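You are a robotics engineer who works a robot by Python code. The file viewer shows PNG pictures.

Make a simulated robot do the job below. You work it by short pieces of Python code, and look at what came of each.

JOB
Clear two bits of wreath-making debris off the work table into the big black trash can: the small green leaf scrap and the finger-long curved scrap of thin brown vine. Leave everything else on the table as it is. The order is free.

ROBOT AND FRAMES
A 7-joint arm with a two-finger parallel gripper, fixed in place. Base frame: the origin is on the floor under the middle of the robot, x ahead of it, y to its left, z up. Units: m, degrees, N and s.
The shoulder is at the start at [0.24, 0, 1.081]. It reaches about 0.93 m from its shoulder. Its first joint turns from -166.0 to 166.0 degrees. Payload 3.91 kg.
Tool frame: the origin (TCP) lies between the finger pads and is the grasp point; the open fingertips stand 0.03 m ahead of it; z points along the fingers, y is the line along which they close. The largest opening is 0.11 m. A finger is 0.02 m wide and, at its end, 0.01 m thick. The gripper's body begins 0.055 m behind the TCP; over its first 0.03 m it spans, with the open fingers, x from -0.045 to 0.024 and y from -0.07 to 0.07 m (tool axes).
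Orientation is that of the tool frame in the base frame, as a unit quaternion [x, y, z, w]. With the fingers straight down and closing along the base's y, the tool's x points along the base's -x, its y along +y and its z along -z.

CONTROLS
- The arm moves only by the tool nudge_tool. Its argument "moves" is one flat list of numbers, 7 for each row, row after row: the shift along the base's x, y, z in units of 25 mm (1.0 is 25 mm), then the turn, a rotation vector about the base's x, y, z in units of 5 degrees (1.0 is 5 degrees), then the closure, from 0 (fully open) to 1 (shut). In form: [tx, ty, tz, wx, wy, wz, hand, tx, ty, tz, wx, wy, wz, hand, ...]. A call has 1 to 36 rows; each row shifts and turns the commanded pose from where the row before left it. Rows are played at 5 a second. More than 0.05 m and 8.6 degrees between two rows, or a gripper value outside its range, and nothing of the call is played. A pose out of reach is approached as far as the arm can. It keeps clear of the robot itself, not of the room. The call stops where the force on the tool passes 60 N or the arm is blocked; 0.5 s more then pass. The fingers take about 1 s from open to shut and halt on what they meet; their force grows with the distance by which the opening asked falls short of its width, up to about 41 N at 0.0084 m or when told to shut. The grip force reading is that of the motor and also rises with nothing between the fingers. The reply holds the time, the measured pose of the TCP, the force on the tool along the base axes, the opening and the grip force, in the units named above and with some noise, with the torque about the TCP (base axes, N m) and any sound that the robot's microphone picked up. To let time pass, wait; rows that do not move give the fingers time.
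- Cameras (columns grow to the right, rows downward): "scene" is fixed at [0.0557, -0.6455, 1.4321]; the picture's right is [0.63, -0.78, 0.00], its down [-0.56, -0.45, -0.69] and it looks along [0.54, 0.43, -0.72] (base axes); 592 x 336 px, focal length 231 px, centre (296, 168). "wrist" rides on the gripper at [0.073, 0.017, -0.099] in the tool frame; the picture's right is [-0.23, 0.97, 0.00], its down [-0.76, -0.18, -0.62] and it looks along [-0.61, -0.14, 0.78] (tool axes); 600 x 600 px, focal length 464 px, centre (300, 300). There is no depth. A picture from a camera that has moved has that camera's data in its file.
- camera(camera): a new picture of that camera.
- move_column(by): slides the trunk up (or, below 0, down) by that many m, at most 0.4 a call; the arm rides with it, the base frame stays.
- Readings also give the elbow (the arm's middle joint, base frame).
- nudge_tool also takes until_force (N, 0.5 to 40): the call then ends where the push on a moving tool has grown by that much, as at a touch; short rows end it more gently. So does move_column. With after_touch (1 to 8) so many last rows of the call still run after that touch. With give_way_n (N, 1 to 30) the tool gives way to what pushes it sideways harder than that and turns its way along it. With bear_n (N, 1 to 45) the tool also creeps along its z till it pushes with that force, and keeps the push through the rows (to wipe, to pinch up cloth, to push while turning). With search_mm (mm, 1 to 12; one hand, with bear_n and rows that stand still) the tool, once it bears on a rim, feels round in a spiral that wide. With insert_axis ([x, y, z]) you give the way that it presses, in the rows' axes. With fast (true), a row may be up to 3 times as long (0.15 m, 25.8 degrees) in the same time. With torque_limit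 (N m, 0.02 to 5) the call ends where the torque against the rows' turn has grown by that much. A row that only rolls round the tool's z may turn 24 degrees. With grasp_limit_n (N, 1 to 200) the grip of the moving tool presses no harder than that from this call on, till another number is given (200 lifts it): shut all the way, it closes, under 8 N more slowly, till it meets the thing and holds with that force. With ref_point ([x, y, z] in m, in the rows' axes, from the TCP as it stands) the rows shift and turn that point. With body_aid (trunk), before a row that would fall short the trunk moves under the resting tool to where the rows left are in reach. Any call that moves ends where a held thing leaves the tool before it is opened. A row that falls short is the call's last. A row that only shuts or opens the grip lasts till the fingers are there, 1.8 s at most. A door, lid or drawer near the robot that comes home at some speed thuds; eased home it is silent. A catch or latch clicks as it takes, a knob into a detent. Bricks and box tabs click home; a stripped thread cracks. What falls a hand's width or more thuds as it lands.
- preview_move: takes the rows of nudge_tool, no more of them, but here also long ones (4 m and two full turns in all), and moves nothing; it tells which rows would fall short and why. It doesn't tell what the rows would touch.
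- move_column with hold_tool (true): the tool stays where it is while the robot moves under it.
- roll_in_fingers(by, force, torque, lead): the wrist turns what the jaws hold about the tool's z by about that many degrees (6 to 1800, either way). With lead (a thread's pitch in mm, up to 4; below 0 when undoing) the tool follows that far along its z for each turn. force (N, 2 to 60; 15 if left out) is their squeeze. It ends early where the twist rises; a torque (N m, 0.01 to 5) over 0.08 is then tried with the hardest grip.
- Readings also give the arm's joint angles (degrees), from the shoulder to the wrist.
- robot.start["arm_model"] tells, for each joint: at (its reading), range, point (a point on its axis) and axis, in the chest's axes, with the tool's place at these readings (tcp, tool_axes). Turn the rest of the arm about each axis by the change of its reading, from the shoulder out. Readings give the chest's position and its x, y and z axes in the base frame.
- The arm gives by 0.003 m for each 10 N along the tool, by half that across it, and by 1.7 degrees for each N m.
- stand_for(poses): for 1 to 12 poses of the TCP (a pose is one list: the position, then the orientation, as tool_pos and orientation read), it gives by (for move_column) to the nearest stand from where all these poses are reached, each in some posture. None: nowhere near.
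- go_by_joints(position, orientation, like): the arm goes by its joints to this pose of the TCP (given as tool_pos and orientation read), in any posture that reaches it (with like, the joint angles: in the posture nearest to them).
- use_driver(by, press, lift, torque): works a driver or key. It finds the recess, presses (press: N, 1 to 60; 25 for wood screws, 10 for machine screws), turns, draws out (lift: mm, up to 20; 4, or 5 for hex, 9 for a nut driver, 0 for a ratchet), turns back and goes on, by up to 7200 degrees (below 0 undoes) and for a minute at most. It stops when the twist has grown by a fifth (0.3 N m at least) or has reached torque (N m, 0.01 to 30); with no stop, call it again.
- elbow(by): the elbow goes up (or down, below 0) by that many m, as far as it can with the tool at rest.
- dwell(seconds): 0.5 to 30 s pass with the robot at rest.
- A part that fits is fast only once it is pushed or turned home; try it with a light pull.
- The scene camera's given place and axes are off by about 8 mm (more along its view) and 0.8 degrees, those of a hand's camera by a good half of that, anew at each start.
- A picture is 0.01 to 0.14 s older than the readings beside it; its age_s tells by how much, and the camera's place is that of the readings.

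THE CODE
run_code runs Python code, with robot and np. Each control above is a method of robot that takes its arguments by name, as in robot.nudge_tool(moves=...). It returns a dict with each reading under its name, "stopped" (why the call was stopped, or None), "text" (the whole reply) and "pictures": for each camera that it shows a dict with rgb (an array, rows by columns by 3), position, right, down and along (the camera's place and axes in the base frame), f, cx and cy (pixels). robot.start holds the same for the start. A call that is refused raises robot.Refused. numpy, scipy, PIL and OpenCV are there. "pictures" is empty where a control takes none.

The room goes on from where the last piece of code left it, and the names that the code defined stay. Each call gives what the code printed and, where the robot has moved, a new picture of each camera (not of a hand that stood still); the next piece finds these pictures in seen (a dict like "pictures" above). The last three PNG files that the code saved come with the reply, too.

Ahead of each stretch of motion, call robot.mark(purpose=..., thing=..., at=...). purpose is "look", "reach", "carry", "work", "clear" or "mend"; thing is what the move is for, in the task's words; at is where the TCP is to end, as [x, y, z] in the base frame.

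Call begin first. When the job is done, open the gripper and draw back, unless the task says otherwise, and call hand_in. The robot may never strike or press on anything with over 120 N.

Request:
begin()

```text
The code runs in /workdir/runs/start0.
clock: 0.0
tool_pos: [0.5283, -0.1689, 1.1503]
orientation: [0.0, 1.0, 0.0, 0.0]
ft_force: [0.1, -0.2, 0.1]
ft_torque: [0.01, -0.01, 0.01]
finger_gap: 0.1101
grip_force: 0.1
joint angles: [-32.1, 105.7, 53.3, 117.7, -123.4, -112.5, -97.7]
elbow: [0.5433, 0.1574, 1.1982]
trunk travel left (down, up): [-0.596, 0.087]
chest position: [0.1396, 0.0004, 1.0797]
chest axes: [[1.0, 0.0, 0.0], [0.0, 1.0, 0.0], [0.0, 0.0, 1.0]]
at 0 s; pictures: scene, wrist
```

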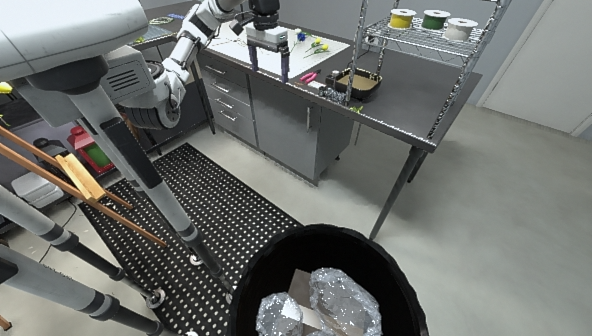

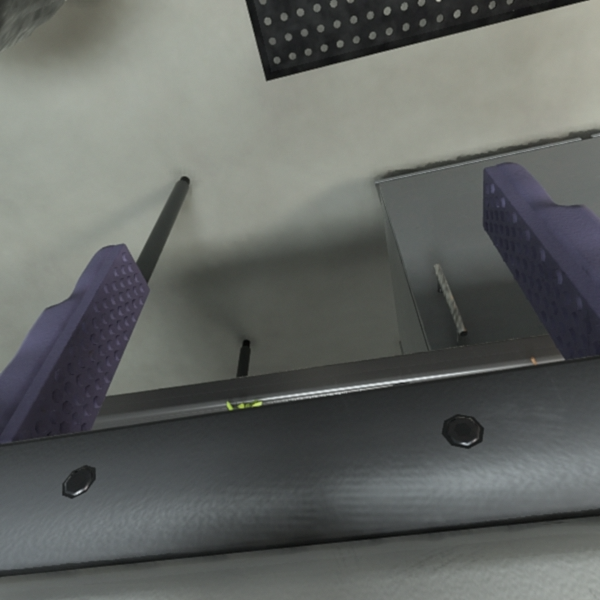

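```python
from PIL import Image
import cv2
print(robot.start.keys())
P=robot.start['pictures']
for k,v in P.items():
    print(k,{a:(b if a!='rgb' else b.shape) for a,b in v.items()})
print(robot.start['arm_model'])
def crop(p,x0,y0,x1,y1,s,name):
    im=Image.fromarray(np.asarray(p['rgb']).astype(np.uint8)).crop((x0,y0,x1,y1))
    im=im.resize((int((x1-x0)*s),int((y1-y0)*s)),Image.BICUBIC); im.save(name)
crop(P['scene'],190,0,490,170,4.5,'a.png')
crop(P['scene'],0,0,592,336,2.4,'b.png')
```

```text
dict_keys(['stopped', 'text', 'clock', 'tool_pos', 'orientation', 'ft_force', 'ft_torque', 'finger_gap', 'grip_force', 'joint angles', 'elbow', 'trunk travel left (down, up)', 'chest position', 'chest axes', 'pictures', 'arm_model'])
scene {'position': array([ 0.0557, -0.6455,  1.4321]), 'right': array([ 0.6272, -0.7789,  0.    ]), 'down': array([-0.564 , -0.4541, -0.6897]), 'along': array([ 0.5372,  0.4325, -0.7241]), 'f': 230.7, 'cx': 296.0, 'cy': 168.0, 'age_s': 0.102, 'rgb': (336, 592, 3)}
wrist {'position': array([ 0.4566, -0.153 ,  1.2484]), 'right': array([ 2.285e-01,  9.736e-01, -3.000e-04]), 'down': array([ 0.7611, -0.1784,  0.6238]), 'along': array([ 0.6072, -0.1428, -0.7816]), 'f': 464.1, 'cx': 300.0, 'cy': 300.0, 'age_s': 0.028, 'rgb': (600, 600, 3)}
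{'at': [-32.07, 105.75, 53.29, 117.74, -123.36, -112.51, -97.74], 'range': [[-164.0, 164.0], [-66.0, 124.0], [-147.0, 147.0], [2.0, 147.0], [-164.0, 164.0], [-115.0, 115.0], [-172.0, 172.0]], 'point': [[0.1, 0.0, 0.1], [0.1, 0.0, 0.0], [0.1881, 0.0552, 0.0293], [0.4038, 0.1569, 0.118], [0.4196, 0.0549, 0.18], [0.3891, -0.1692, 0.2738], [0.3891, -0.1692, 0.2038]], 'axis': [[0.0, 0.0, -1.0], [0.5309, -0.8474, 0.0], [0.8156, 0.511, 0.2714], [0.5017, -0.3911, -0.7716], [-0.1246, -0.9153, 0.3829], [-0.9909, 0.1349, 0.0], [0.0, -0.0002, -1.0]], 'slides': [False, False, False, False, False, False, False], 'tcp': [0.3891, -0.1692, 0.0688], 'tool_axes': [[-1.0, 0.0002, 0.0], [0.0002, 1.0, -0.0002], [0.0, -0.0002, -1.0]]}
at 0 s; pictures: a.png, b.png
```

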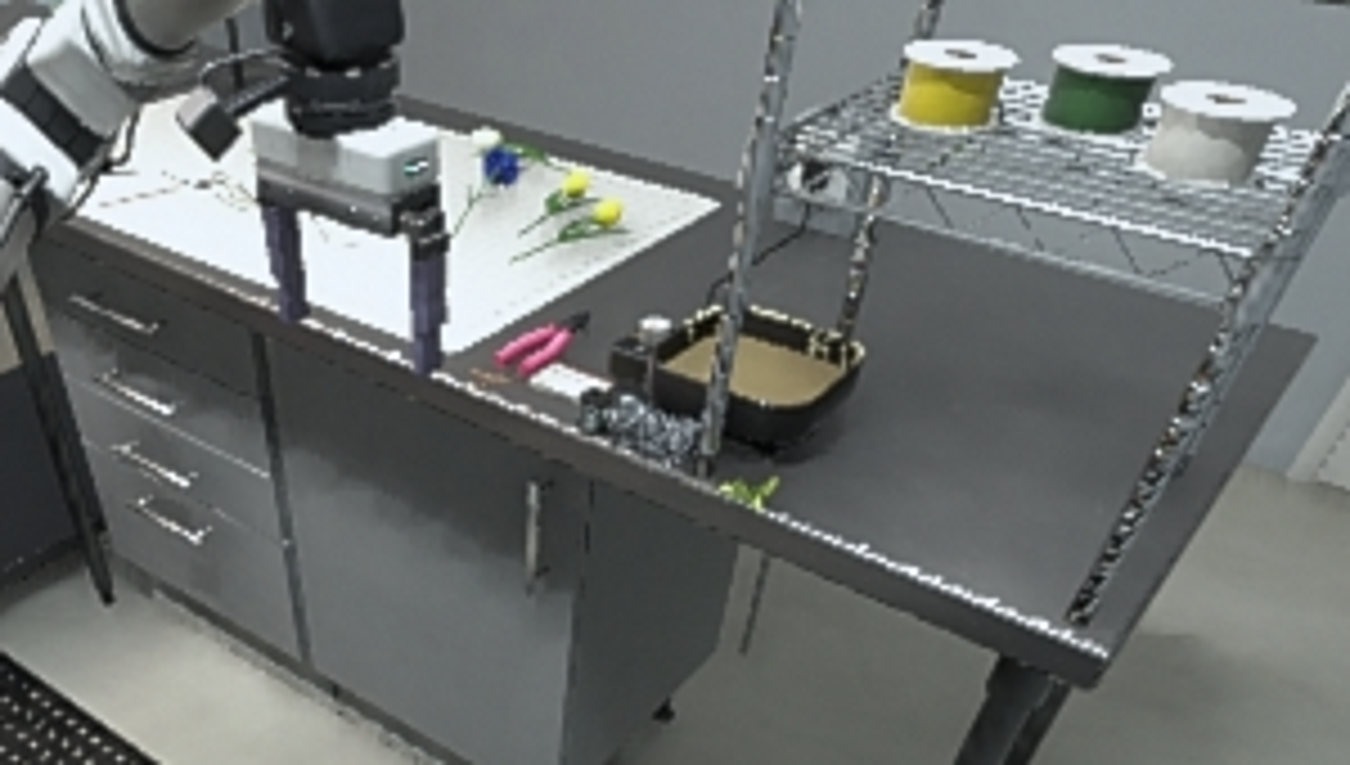

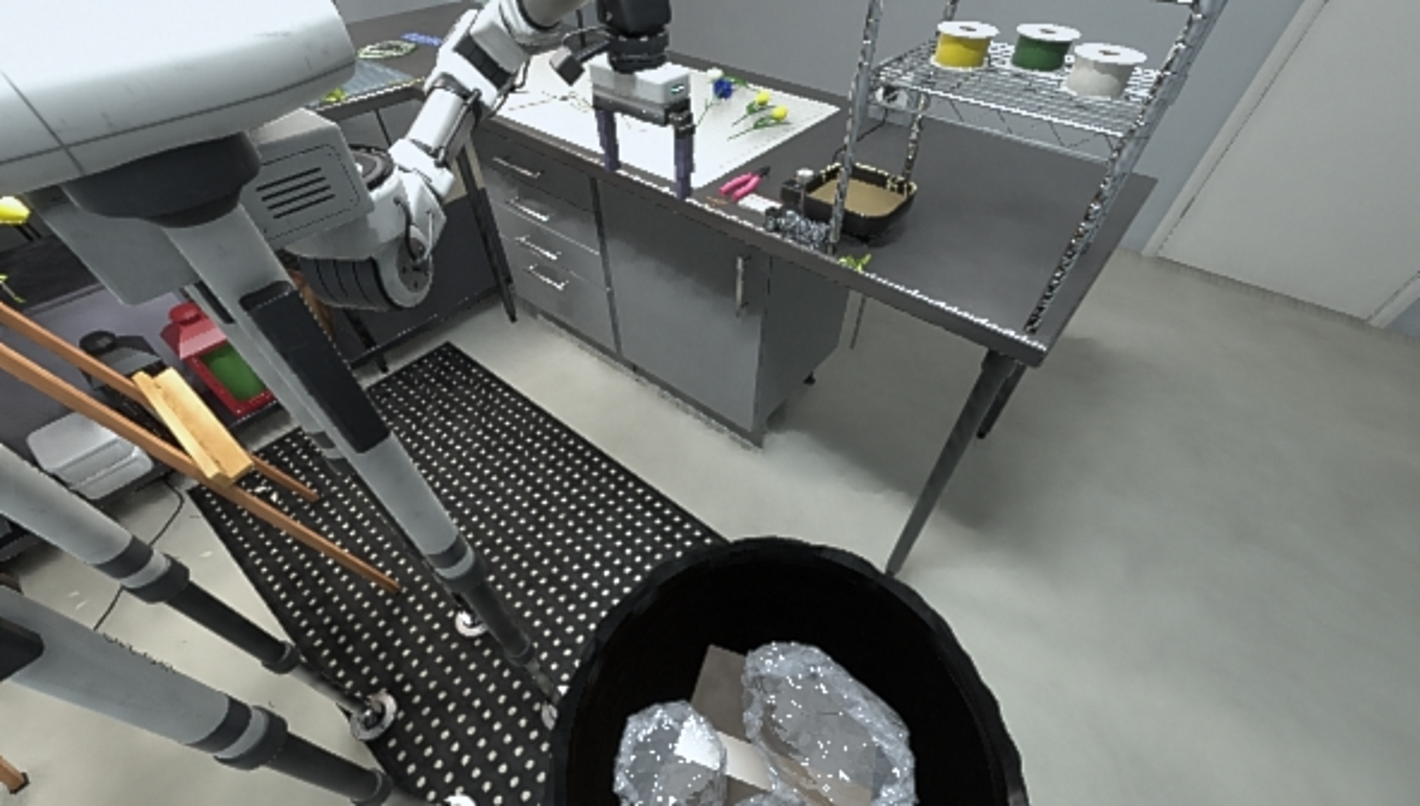

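```python
def avg(cam,n=6):
    ps=[robot.camera(camera=cam)['pictures'][cam] for i in range(n)]
    p=dict(ps[-1]); p['rgb']=np.mean([np.asarray(q['rgb'],float) for q in ps],0)
    return p
def ray(p,u,v):
    d=p['along']+p['right']*(u-p['cx'])/p['f']+p['down']*(v-p['cy'])/p['f']
    return np.array(p['position']),d/np.linalg.norm(d)
def hit(p,u,v,z):
    o,d=ray(p,u,v); return o+d*(z-o[2])/d[2]
def proj(p,X):
    r=np.array(X)-p['position']; z=r@p['along']
    return np.array([p['cx']+p['f']*(r@p['right'])/z,p['cy']+p['f']*(r@p['down'])/z])
def tri(*obs):
    A=np.zeros((3,3));b=np.zeros(3);rs=[]
    for p,u,v in obs:
        o,d=ray(p,u,v);M=np.eye(3)-np.outer(d,d);A+=M;b+=M@o;rs.append((o,M))
    X=np.linalg.solve(A,b)
    return X,[round(float(np.linalg.norm(M@(X-o))),4) for o,M in rs]
S0=avg('scene');W0=avg('wrist')
crop(S0,285,55,385,125,12,'a.png')
crop(W0,180,310,600,440,3.4,'b.png')
print(tri((S0,356.5,109.5),(W0,243,406)))
print(tri((S0,298,84),(W0,533,360)))
```

```text
(array([ 0.86314458, -0.31659396,  0.90531761]), [0.0015, 0.0015])
(array([0.86455638, 0.00188012, 0.91088027]), [0.0091, 0.0091])
at 0 s; pictures: a.png, b.png
```

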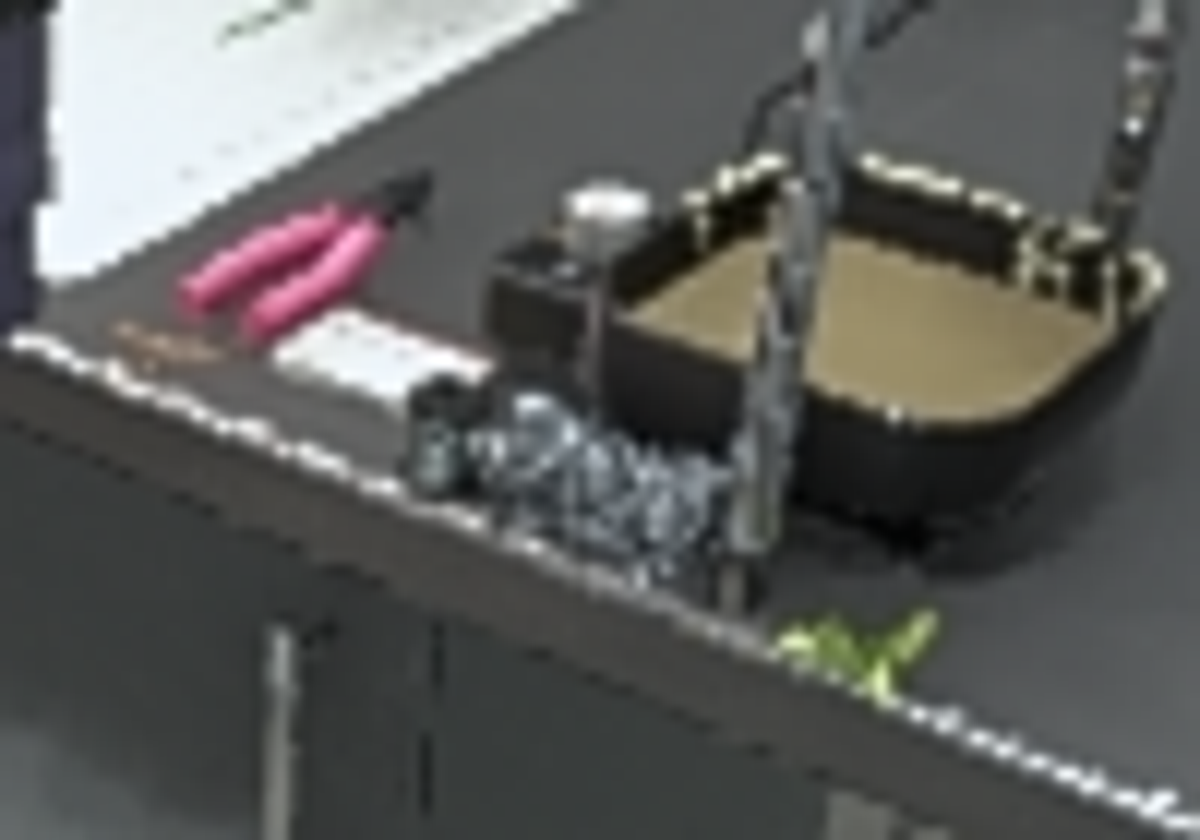

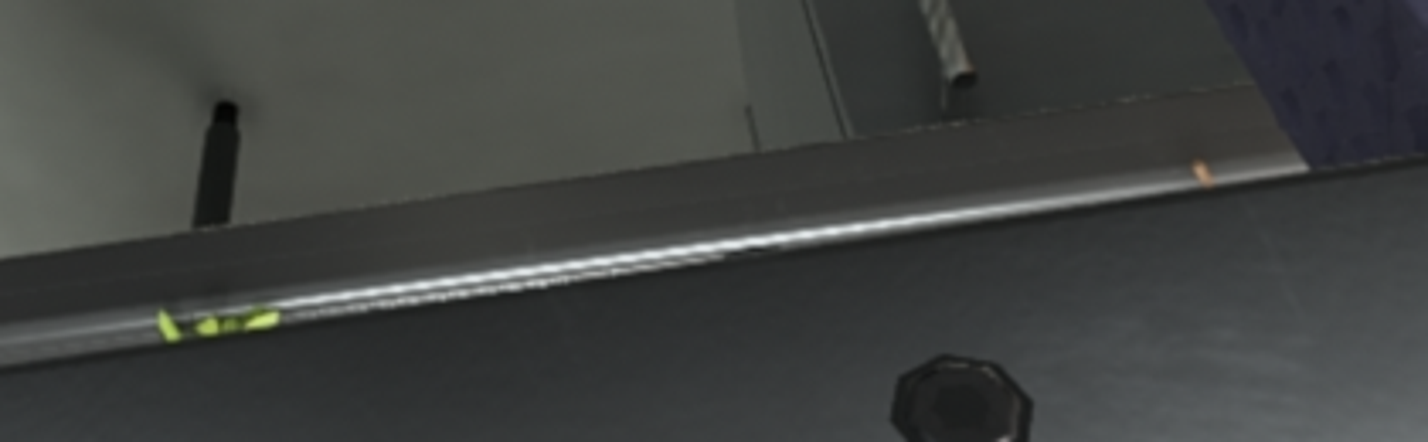

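```python
np.set_printoptions(precision=4,suppress=True)
zt=0.90
def a2s(x,y): return 190+x/4.5, y/4.5
for n,(x,y) in dict(post1=(705,475),post2=(1080,620),corner=(1108,655),edgeL=(280,310),edgeM=(800,525),backcorner=(1315,335),leaf=(750,495),vine=(488,378),cut1=(500,360),cut2=(525,372),matc=(455,352)).items():
    print(n,hit(S0,*a2s(x,y),zt))
# shelf heights
def on_vert(p,u,v,xy):
    o,d=ray(p,u,v); t=((np.array(xy)-o[:2])@d[:2])/(d[:2]@d[:2]); return o+t*d
p1=hit(S0,*a2s(705,475),zt);p2=hit(S0,*a2s(1080,620),zt)
print(on_vert(S0,*a2s(770,140),p1[:2]),on_vert(S0,*a2s(1255,258),p2[:2]),on_vert(S0,*a2s(1232,305),p2[:2]))
for z in (0.6,0.7,0.8,0.9):
    pts=np.array([hit(S0,x/2.4,y/2.4,z)[:2] for x,y in [(548,790),(560,705),(600,620),(660,565),(760,537),(850,555),(930,607),(990,690),(1025,790)]])
    A=np.c_[2*pts,np.ones(len(pts))];s=np.linalg.lstsq(A,(pts**2).sum(1),rcond=None)[0]
    print(z,s[:2],np.sqrt(s[2]+s[:2]@s[:2]))
crop(S0,110,0,290,90,7,'a.png')
q=dict(S0);q['rgb']=255*(S0['rgb']/255)**0.5
crop(q,200,200,450,336,5,'b.png')
```

```text
post1 [ 0.8751 -0.265   0.9   ]
post2 [ 0.8746 -0.6123  0.9   ]
corner [ 0.844  -0.6429  0.9   ]
edgeL [0.8772 0.3189 0.9   ]
edgeM [ 0.8556 -0.374   0.9   ]
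backcorner [ 1.5789 -0.66    0.9   ]
leaf [ 0.8711 -0.3152  0.9   ]
vine [0.8986 0.0178 0.9   ]
cut1 [0.9401 0.0337 0.9   ]
cut2 [ 0.9348 -0.0051  0.9   ]
matc [0.9237 0.0851 0.9   ]
[ 0.8766 -0.2682  1.1857] [ 0.8742 -0.6028  1.1802] [ 0.8742 -0.6037  1.1515]
0.6 [ 0.2546 -0.6049] 0.3023524350673073
0.7 [ 0.2307 -0.6098] 0.2660163654762341
0.8 [ 0.2068 -0.6146] 0.2296802958851642
0.9 [ 0.1829 -0.6195] 0.193344226294091
at 0 s; pictures: a.png, b.png
```

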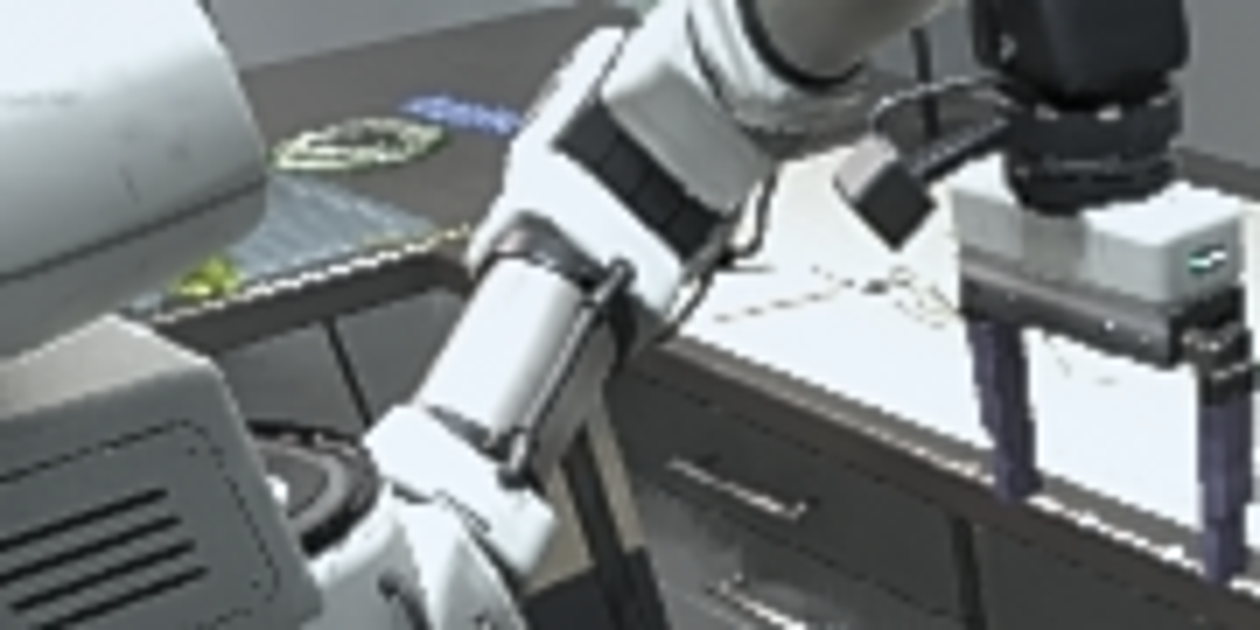

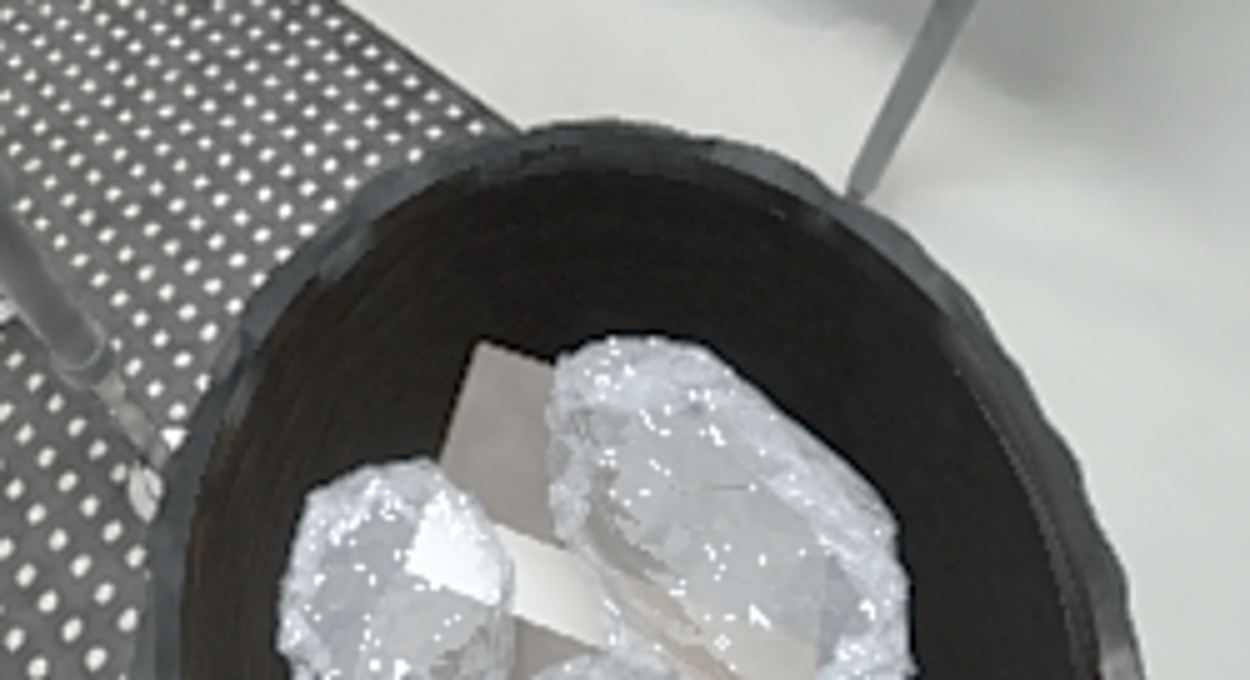

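```python
from scipy.spatial.transform import Rotation as R, Slerp
from scipy.interpolate import CubicSpline, PchipInterpolator
last=robot.start; hand=0.0
R0=R.from_quat([0,1,0,0])
def ori(yaw=0,tilt=0,roll=0):
    # tilt>0: fingers lean toward the heading yaw; roll about the tool's own z
    return R.from_euler('z',yaw,degrees=True)*R.from_euler('y',-tilt,degrees=True)*R0*R.from_euler('z',roll,degrees=True)
def plan(pts,Rt=None,h=None,step=0.04,ang=7,p0=None,Ra=None,h0=None,rspan=(0,1),hspan=(0,1),nmin=2):
    p0=np.array(last['tool_pos']) if p0 is None else np.array(p0)
    Ra=R.from_quat(last['orientation']) if Ra is None else Ra
    h0=hand if h0 is None else h0
    Rt=Ra if Rt is None else Rt; h=h0 if h is None else h
    P=np.vstack([p0,np.atleast_2d(pts)]);L=np.r_[0,np.cumsum(np.linalg.norm(np.diff(P,axis=0),axis=1)+1e-6)]
    sp=PchipInterpolator(L/L[-1],P); rv=(Rt*Ra.inv()).as_rotvec()
    for n in range(nmin,37):
        t=(np.arange(n)+.5); w=np.minimum(1,np.minimum(t,n-t)/2.5); s=np.r_[0,np.cumsum(w)]/w.sum()
        d=np.diff(sp(s),axis=0); sr=np.clip((s-rspan[0])/(rspan[1]-rspan[0]),0,1); a=np.degrees(np.outer(np.diff(sr),rv))
        if np.linalg.norm(d,axis=1).max()<=step and np.linalg.norm(a,axis=1).max()<=ang: break
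    hh=h0+(h-h0)*np.clip((s[1:]-hspan[0])/(hspan[1]-hspan[0]),0,1)
    return np.c_[d/0.025,a/5,np.clip(hh,0,1)]
def fl(rows): return [float(x) for x in np.ravel(rows)]
def run(rows,**kw):
    global last,hand
    last=robot.nudge_tool(moves=fl(rows),**kw); hand=float(np.ravel(rows)[-1]); print(last['text']); return last
print(robot.stand_for(poses=[[0.88,0.01,0.93,*ori().as_quat()],[0.85,-0.32,0.925,*ori(0,40).as_quat()],[0.26,-0.57,0.78,*ori(-60).as_quat()]])['text'])
tg=[0.78,-0.035,1.05]
rows=plan(tg,ori(),0.2)
print(len(rows),robot.preview_move(moves=fl(rows))['text'])
```

```text
by: 0.0
10 every row is in reach
at 0 s; pictures: scene, wrist
```

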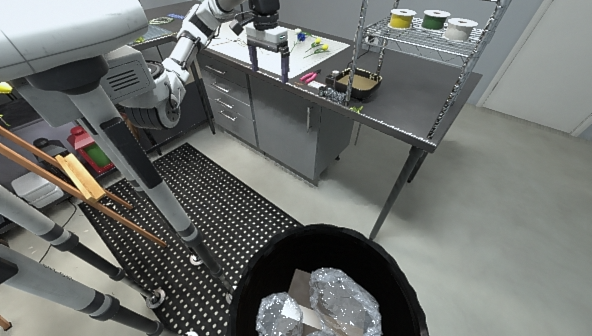

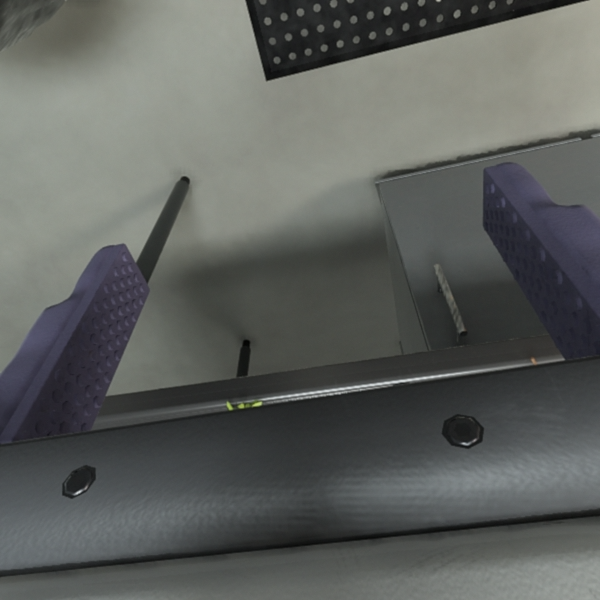

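```python
robot.mark(purpose="reach",thing="curved scrap of thin brown vine",at=tg)
run(rows)
W1=avg('wrist');S1=avg('scene')
crop(W1,0,50,600,450,2.3,'a.png')
```

```text
clock: 2.8
tool_pos: [0.7819, -0.0356, 1.0483]
orientation: [0.001, 1.0, -0.002, -0.001]
ft_force: [-0.5, -0.5, 0.3]
ft_torque: [0.0, -0.02, 0.0]
finger_gap: 0.0869
grip_force: 0.0
joint angles: [-41.7, 105.1, 80.0, 87.1, -105.0, -100.4, -48.0]
elbow: [0.5207, 0.2041, 1.1798]
joints allow a turn about the tool's z of: [220.0, -130.0]
trunk travel left (down, up): [-0.596, 0.087]
chest position: [0.1395, 0.0004, 1.0797]
chest axes: [[1.0, 0.0, 0.0001], [0.0, 1.0, 0.0], [-0.0001, 0.0, 1.0]]
at 3 s; pictures: scene, wrist, a.png
```

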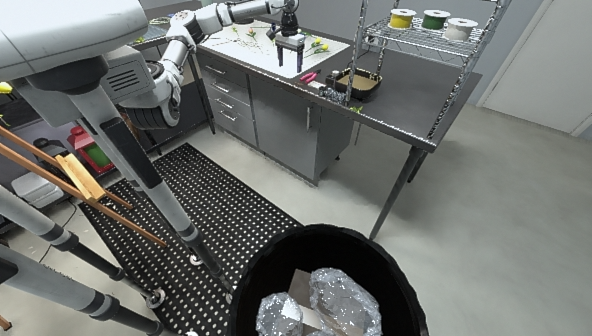

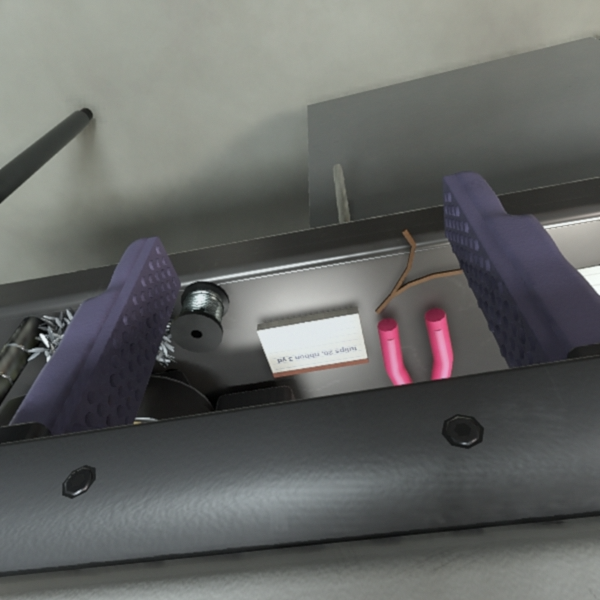

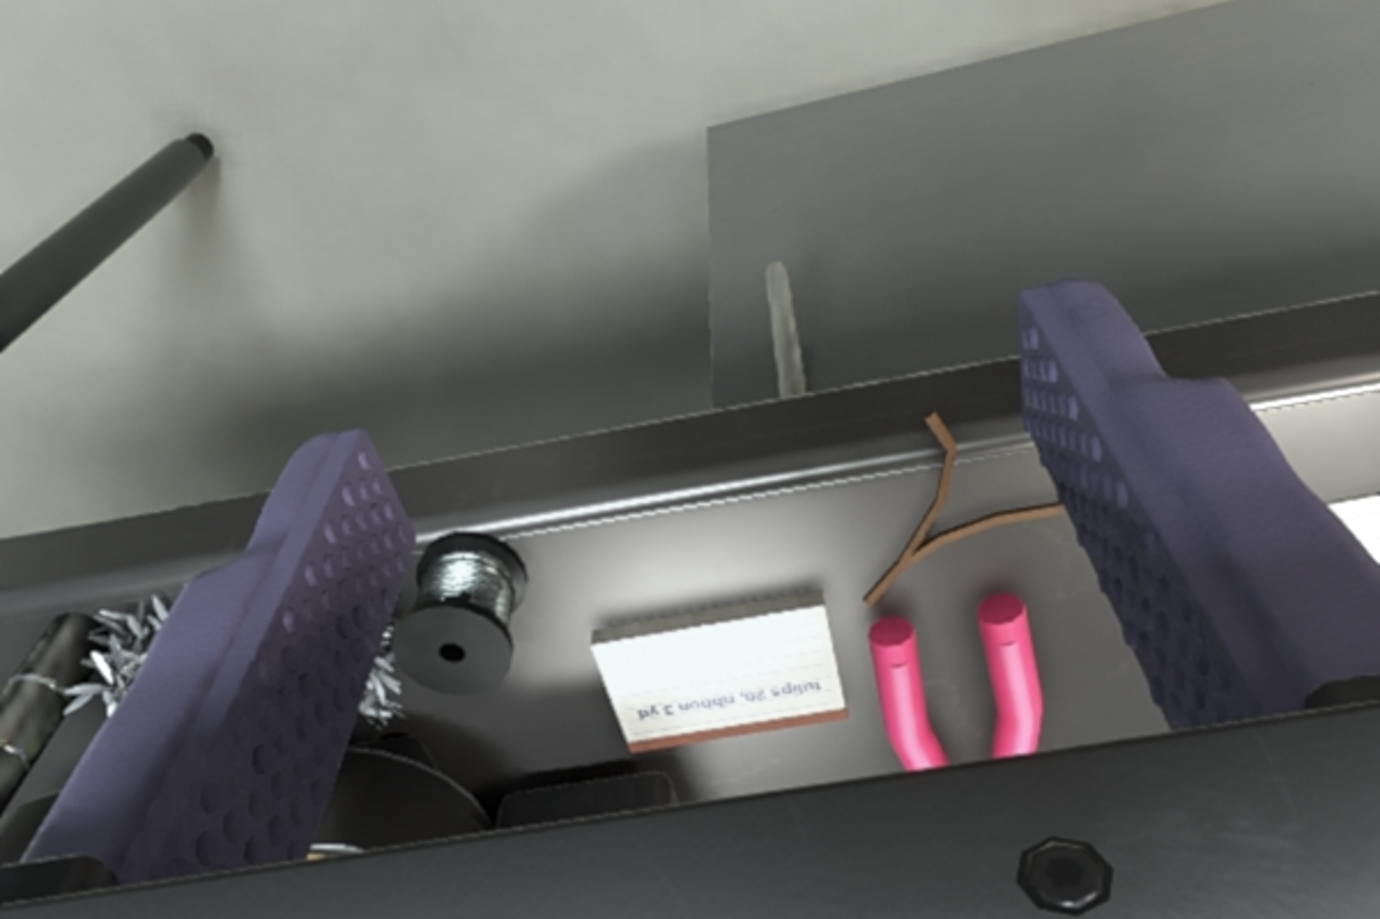

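```python
crop(W1,340,200,490,350,7,'a.png')
crop(W0,510,340,560,380,16,'b.png')
crop(S1,195,10,355,90,8,'c.png')
print(tri((W0,532.8,357),(W1,405,230)))
for z in (0.9,0.91):
  print(z)
  for n,(u,v) in dict(tip=(405,230),k1=(413,245),k2=(409,268),fork=(396,292),base=(377,311),b1=(435,276),b2=(461,272),pad=(358,313),cut1=(388,325),cut2=(436,315),edge=(380,252),edge2=(240,280)).items(): print(n,hit(W1,u,v,z))
```

```text
(array([0.8665, 0.0102, 0.8936]), [0.0004, 0.0004])
0.9
tip [0.8623 0.0098 0.9   ]
k1 [0.8741 0.0136 0.9   ]
k2 [0.8911 0.0096 0.9   ]
fork [ 0.9087 -0.0006  0.9   ]
base [ 0.9224 -0.0152  0.9   ]
b1 [0.9013 0.0256 0.9   ]
b2 [0.902  0.0423 0.9   ]
pad [ 0.9212 -0.0284  0.9   ]
cut1 [ 0.9372 -0.0093  0.9   ]
cut2 [0.9355 0.0245 0.9   ]
edge [ 0.8746 -0.0071  0.9   ]
edge2 [ 0.8752 -0.0998  0.9   ]
0.91
tip [0.8561 0.0086 0.91  ]
k1 [0.8675 0.0123 0.91  ]
k2 [0.8837 0.0085 0.91  ]
fork [ 0.9007 -0.0013  0.91  ]
base [ 0.9138 -0.0154  0.91  ]
b1 [0.8936 0.0239 0.91  ]
b2 [0.8942 0.0398 0.91  ]
pad [ 0.9127 -0.028   0.91  ]
cut1 [ 0.928  -0.0097  0.91  ]
cut2 [0.9263 0.0227 0.91  ]
edge [ 0.8679 -0.0075  0.91  ]
edge2 [ 0.8685 -0.0966  0.91  ]
at 3 s; pictures: a.png, b.png, c.png
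```

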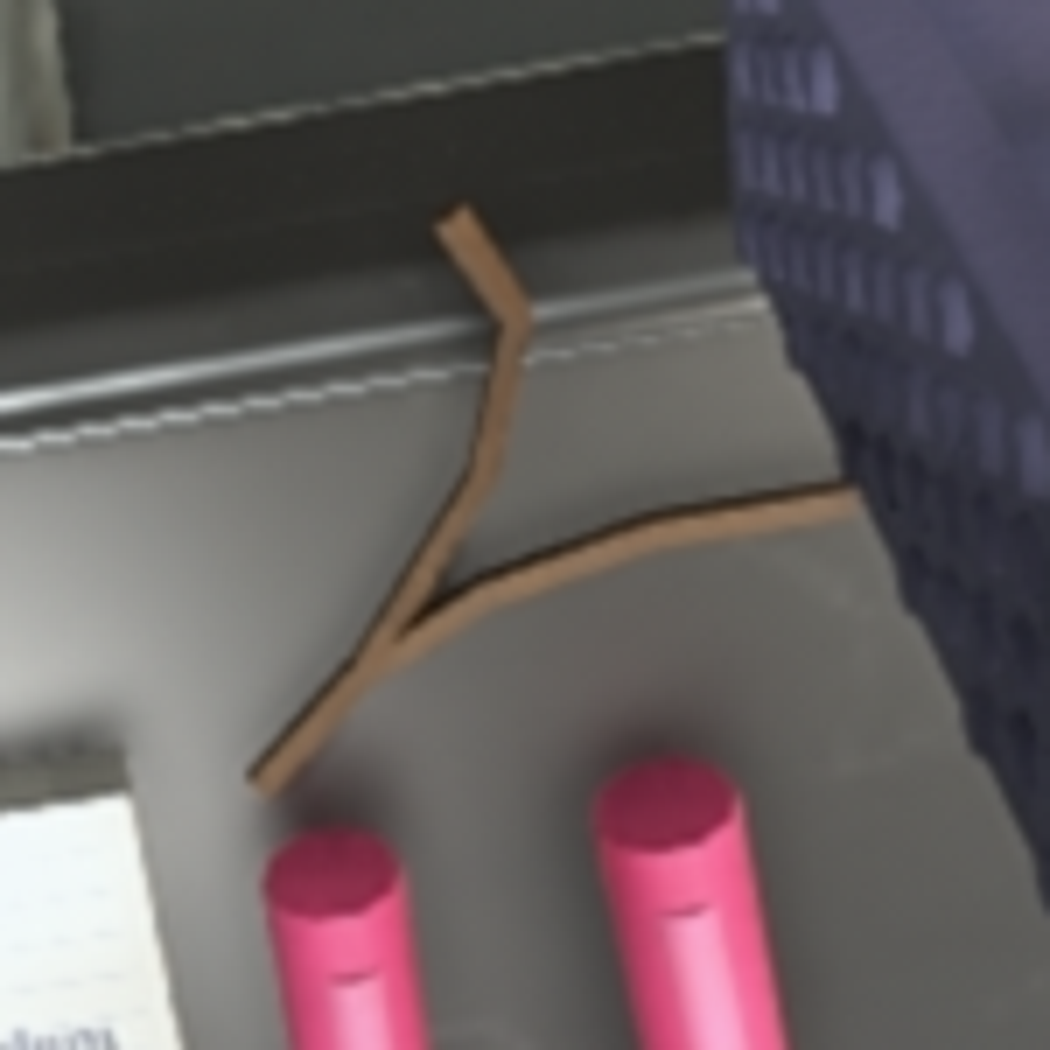

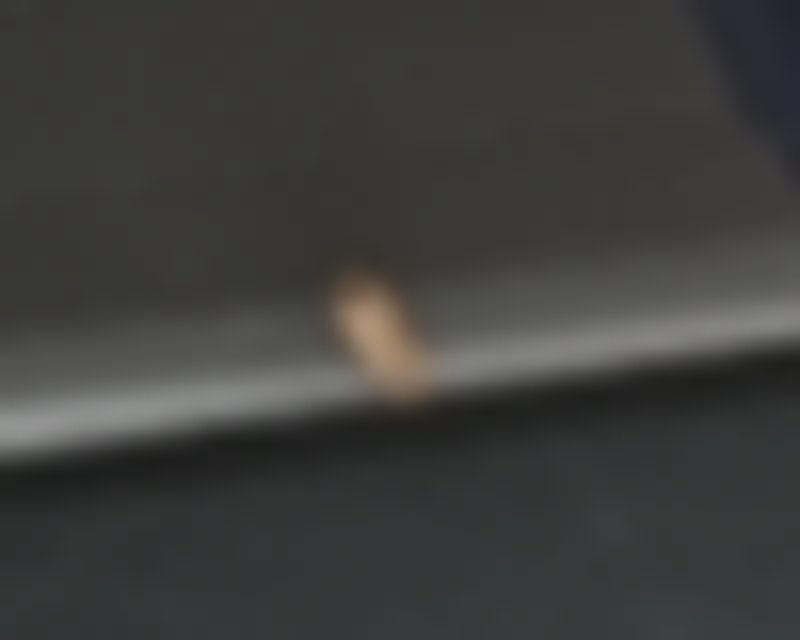

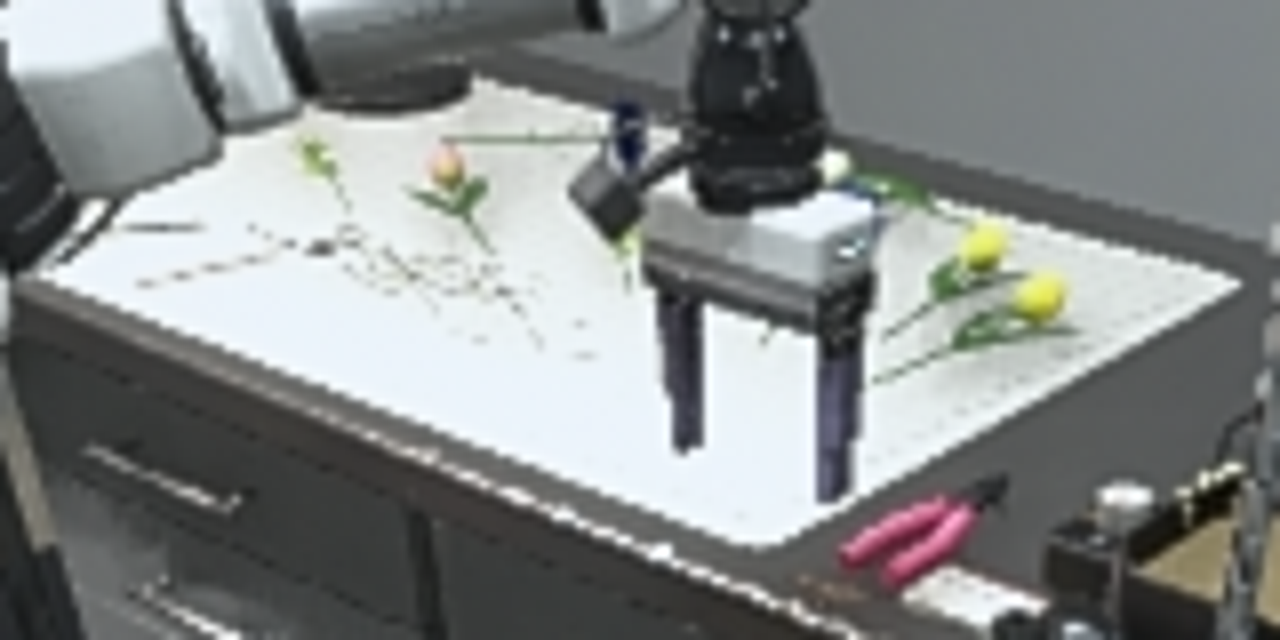

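```python
def toolpt(rd,v): return np.array(rd['tool_pos'])+R.from_quat(rd['orientation']).apply(v)
L0=robot.start;L1=last
for W,L in((W0,L0),(W1,L1)):
    g=L['finger_gap']/2
    for s in(1,-1):
        print(s,[proj(W,toolpt(L,[x,s*g,0.03])).round(1) for x in(0.01,0,-0.01)])
q=dict(W1);q['rgb']=255*(W1['rgb']/255)**0.6
crop(q,420,160,540,290,7,'a.png')
crop(q,80,220,200,350,7,'b.png')
```

```text
1 [array([483.7, 159.6]), array([483.3, 191.4]), array([483. , 220.4])]
-1 [array([127.4, 236.2]), array([141.1, 261.7]), array([153.8, 285.3])]
1 [array([438.6, 171.5]), array([440.2, 201.9]), array([441.7, 229.8])]
-1 [array([162.5, 231.1]), array([174.8, 256.7]), array([186.2, 280.3])]
at 3 s; pictures: a.png, b.png
```

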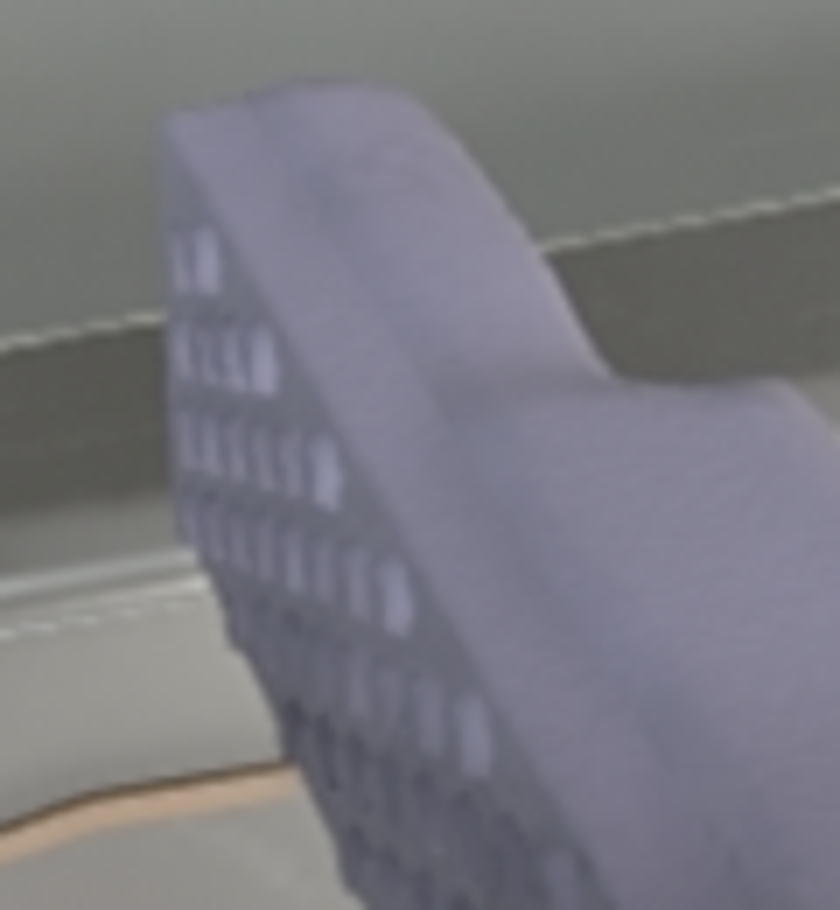

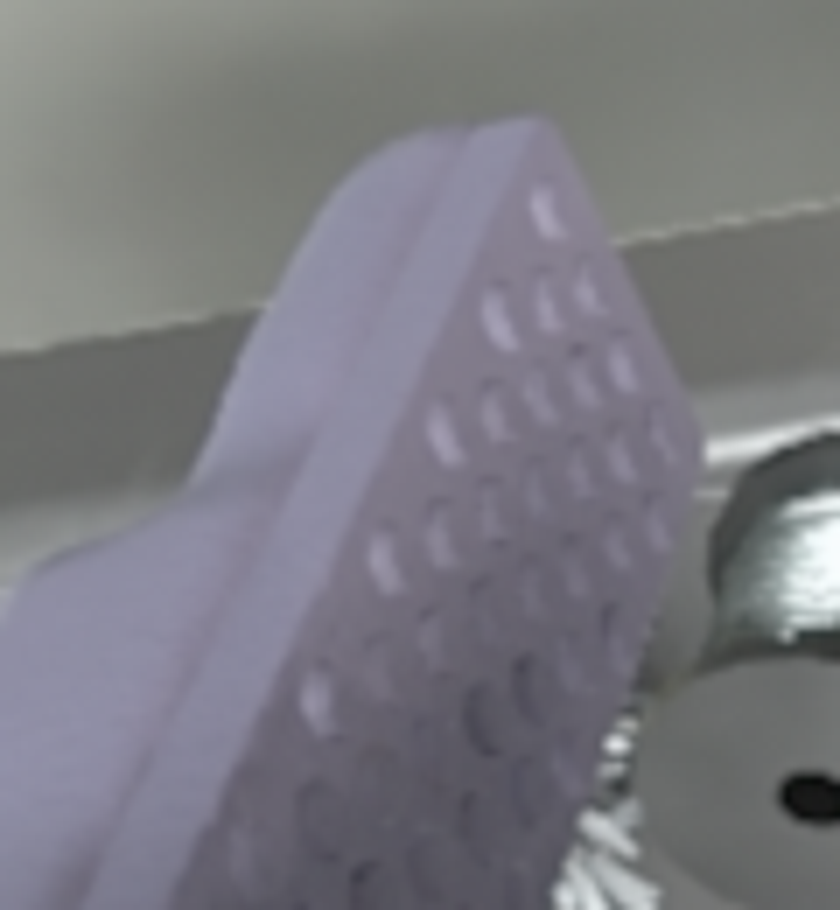

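```python
tg=[0.882,0.012,0.962]
robot.mark(purpose="reach",thing="curved scrap of thin brown vine",at=tg)
run(plan([[0.86,0.002,0.995],tg],ori(-10),0.72,step=0.03))
W2=avg('wrist');L2=last
crop(W2,180,100,480,400,4,'a.png')
```

```text
clock: 5.0
tool_pos: [0.8812, 0.0103, 0.9626]
orientation: [0.087, 0.996, 0.005, -0.001]
ft_force: [0.1, -0.5, -0.2]
ft_torque: [0.02, -0.01, 0.01]
finger_gap: 0.0302
grip_force: 0.1
joint angles: [-33.3, 97.4, 87.3, 64.3, -95.1, -95.9, -21.4]
elbow: [0.5601, 0.1673, 1.1292]
joints allow a turn about the tool's z of: [190.0, -150.0]
trunk travel left (down, up): [-0.596, 0.087]
chest position: [0.1396, 0.0004, 1.0798]
chest axes: [[1.0, 0.0, 0.0], [0.0, 1.0, 0.0], [0.0, 0.0, 1.0]]
at 5 s; pictures: scene, wrist, a.png
```

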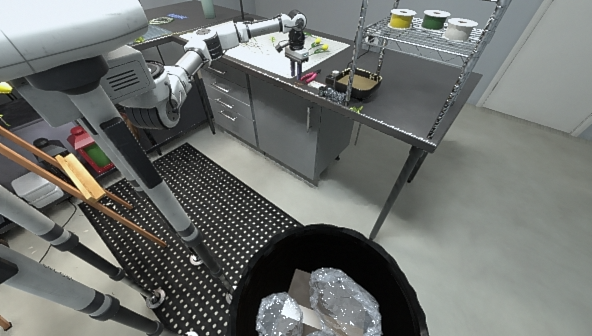

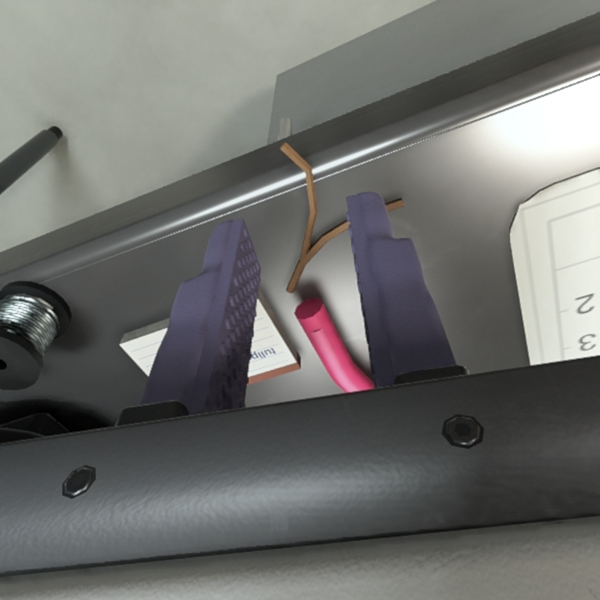

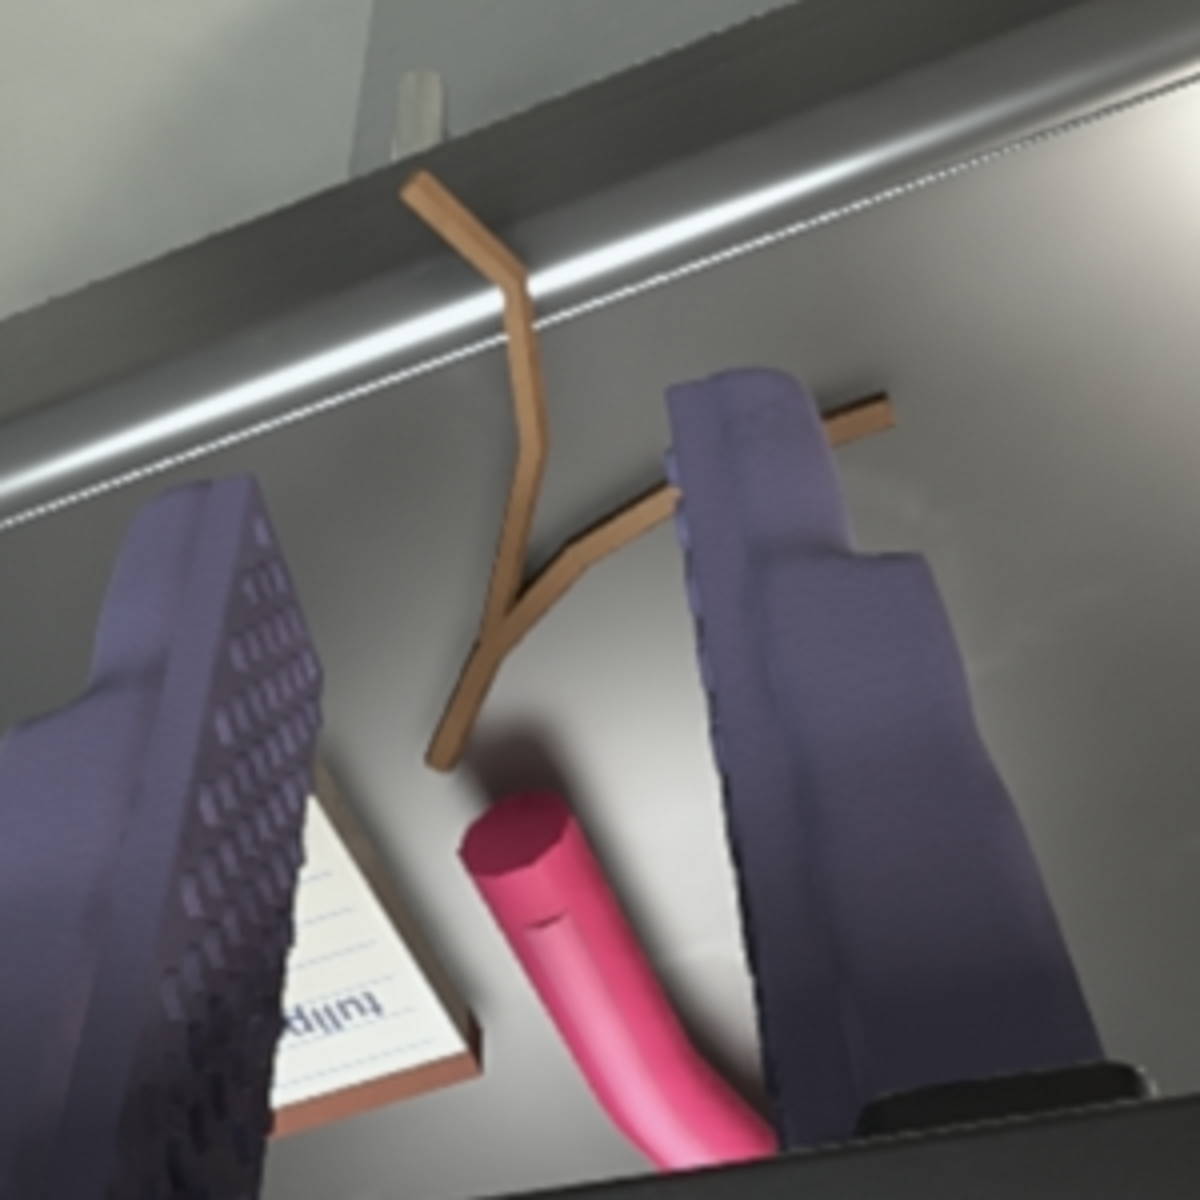

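```python
c1=lambda x,y:(340+x/7,200+y/7); c2=lambda x,y:(180+x/4,100+y/4)
prs=dict(tip=((450,215),(412,182)),k1=((515,318),(516,283)),k2=((484,478),(533,452)),crotch=((393,640),(505,620)),base=((257,785),(441,765)),cut=((333,872),(515,833)))
for n,(a,b) in prs.items(): print(n,tri((W1,*c1(*a)),(W2,*c2(*b))))
for z in (0.895,0.9):
    print(z,[hit(W2,*c2(*p),z) for p in [(890,410),(675,500),(570,560),(300,412),(800,225),(300,320)]])
g=L2['finger_gap']/2
for s in(1,-1): print(s,[proj(W2,toolpt(L2,[x,s*g,0.03])).round(1) for x in(0.01,0,-0.01)])
print(c2(666,385),c2(250,475),c2(322,670))
print(W2['position'],toolpt(L2,[0.073,0.017,-0.099]),W1['position'],toolpt(L1,[0.073,0.017,-0.099]))
```

```text
tip (array([0.8676, 0.0105, 0.8916]), [0.0004, 0.0004])
k1 (array([0.8808, 0.0154, 0.8902]), [0.0003, 0.0003])
k2 (array([0.8969, 0.0106, 0.8923]), [0.0, 0.0])
crotch (array([0.9146, 0.0002, 0.892 ]), [0.0001, 0.0001])
base (array([ 0.9323, -0.0153,  0.889 ]), [0.0005, 0.0005])
cut (array([ 0.9399, -0.0093,  0.8957]), [0.0005, 0.0005])
0.895 [array([0.9052, 0.0448, 0.895 ]), array([0.9062, 0.0222, 0.895 ]), array([0.9085, 0.0099, 0.895 ]), array([ 0.8825, -0.0081,  0.895 ]), array([0.8839, 0.0422, 0.895 ]), array([ 0.874 , -0.0038,  0.895 ])]
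0.9 [array([0.9024, 0.0447, 0.9   ]), array([0.9034, 0.0227, 0.9   ]), array([0.9056, 0.0108, 0.9   ]), array([ 0.8804, -0.0067,  0.9   ]), array([0.8817, 0.0421, 0.9   ]), array([ 0.8721, -0.0025,  0.9   ])]
1 [array([339.9, 193.8]), array([345.5, 222.8]), array([350.8, 249.4])]
-1 [array([242.8, 214.6]), array([252.3, 241.9]), array([261., 267.])]
(346.5, 196.25) (242.5, 218.75) (260.5, 267.5)
[0.8128 0.0393 1.0604] [0.8124 0.0387 1.062 ] [ 0.709  -0.0185  1.1482] [ 0.7091 -0.0181  1.1474]
at 5 s; pictures: none, as the robot has not moved
```

```python
tg=np.array([0.886,0.0125,0.926])
robot.mark(purpose="reach",thing="curved scrap of thin brown vine",at=[0.886,0.0125,0.92])
rows=plan(tg,ori(-10),step=0.007)
rows=np.vstack([rows,[[0,0,-0.0012/0.025,0,0,0,hand]]*12])
run(rows,until_force=2.0)
W3=avg('wrist');L3=last
crop(W3,180,100,480,400,4,'a.png')
```

```text
clock: 9.1
tool_pos: [0.8857, 0.013, 0.9182]
orientation: [0.087, 0.996, -0.002, 0.0]
ft_force: [-0.4, 0.1, 1.1]
ft_torque: [0.02, -0.01, -0.01]
finger_gap: 0.0302
grip_force: 0.1
joint angles: [-33.3, 94.1, 89.4, 63.9, -93.6, -92.3, -20.7]
elbow: [0.5559, 0.1681, 1.1061]
joints allow a turn about the tool's z of: [190.0, -150.0]
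trunk travel left (down, up): [-0.595, 0.087]
chest position: [0.1396, 0.0004, 1.0794]
chest axes: [[1.0, 0.0, 0.0001], [0.0, 1.0, 0.0], [-0.0001, 0.0, 1.0]]
stopped in row 17: the force on the tool changed by as much as was asked; the commanded pose now lies on the row's line, as far along as the tool got
at 9 s; pictures: scene, wrist, a.png
```

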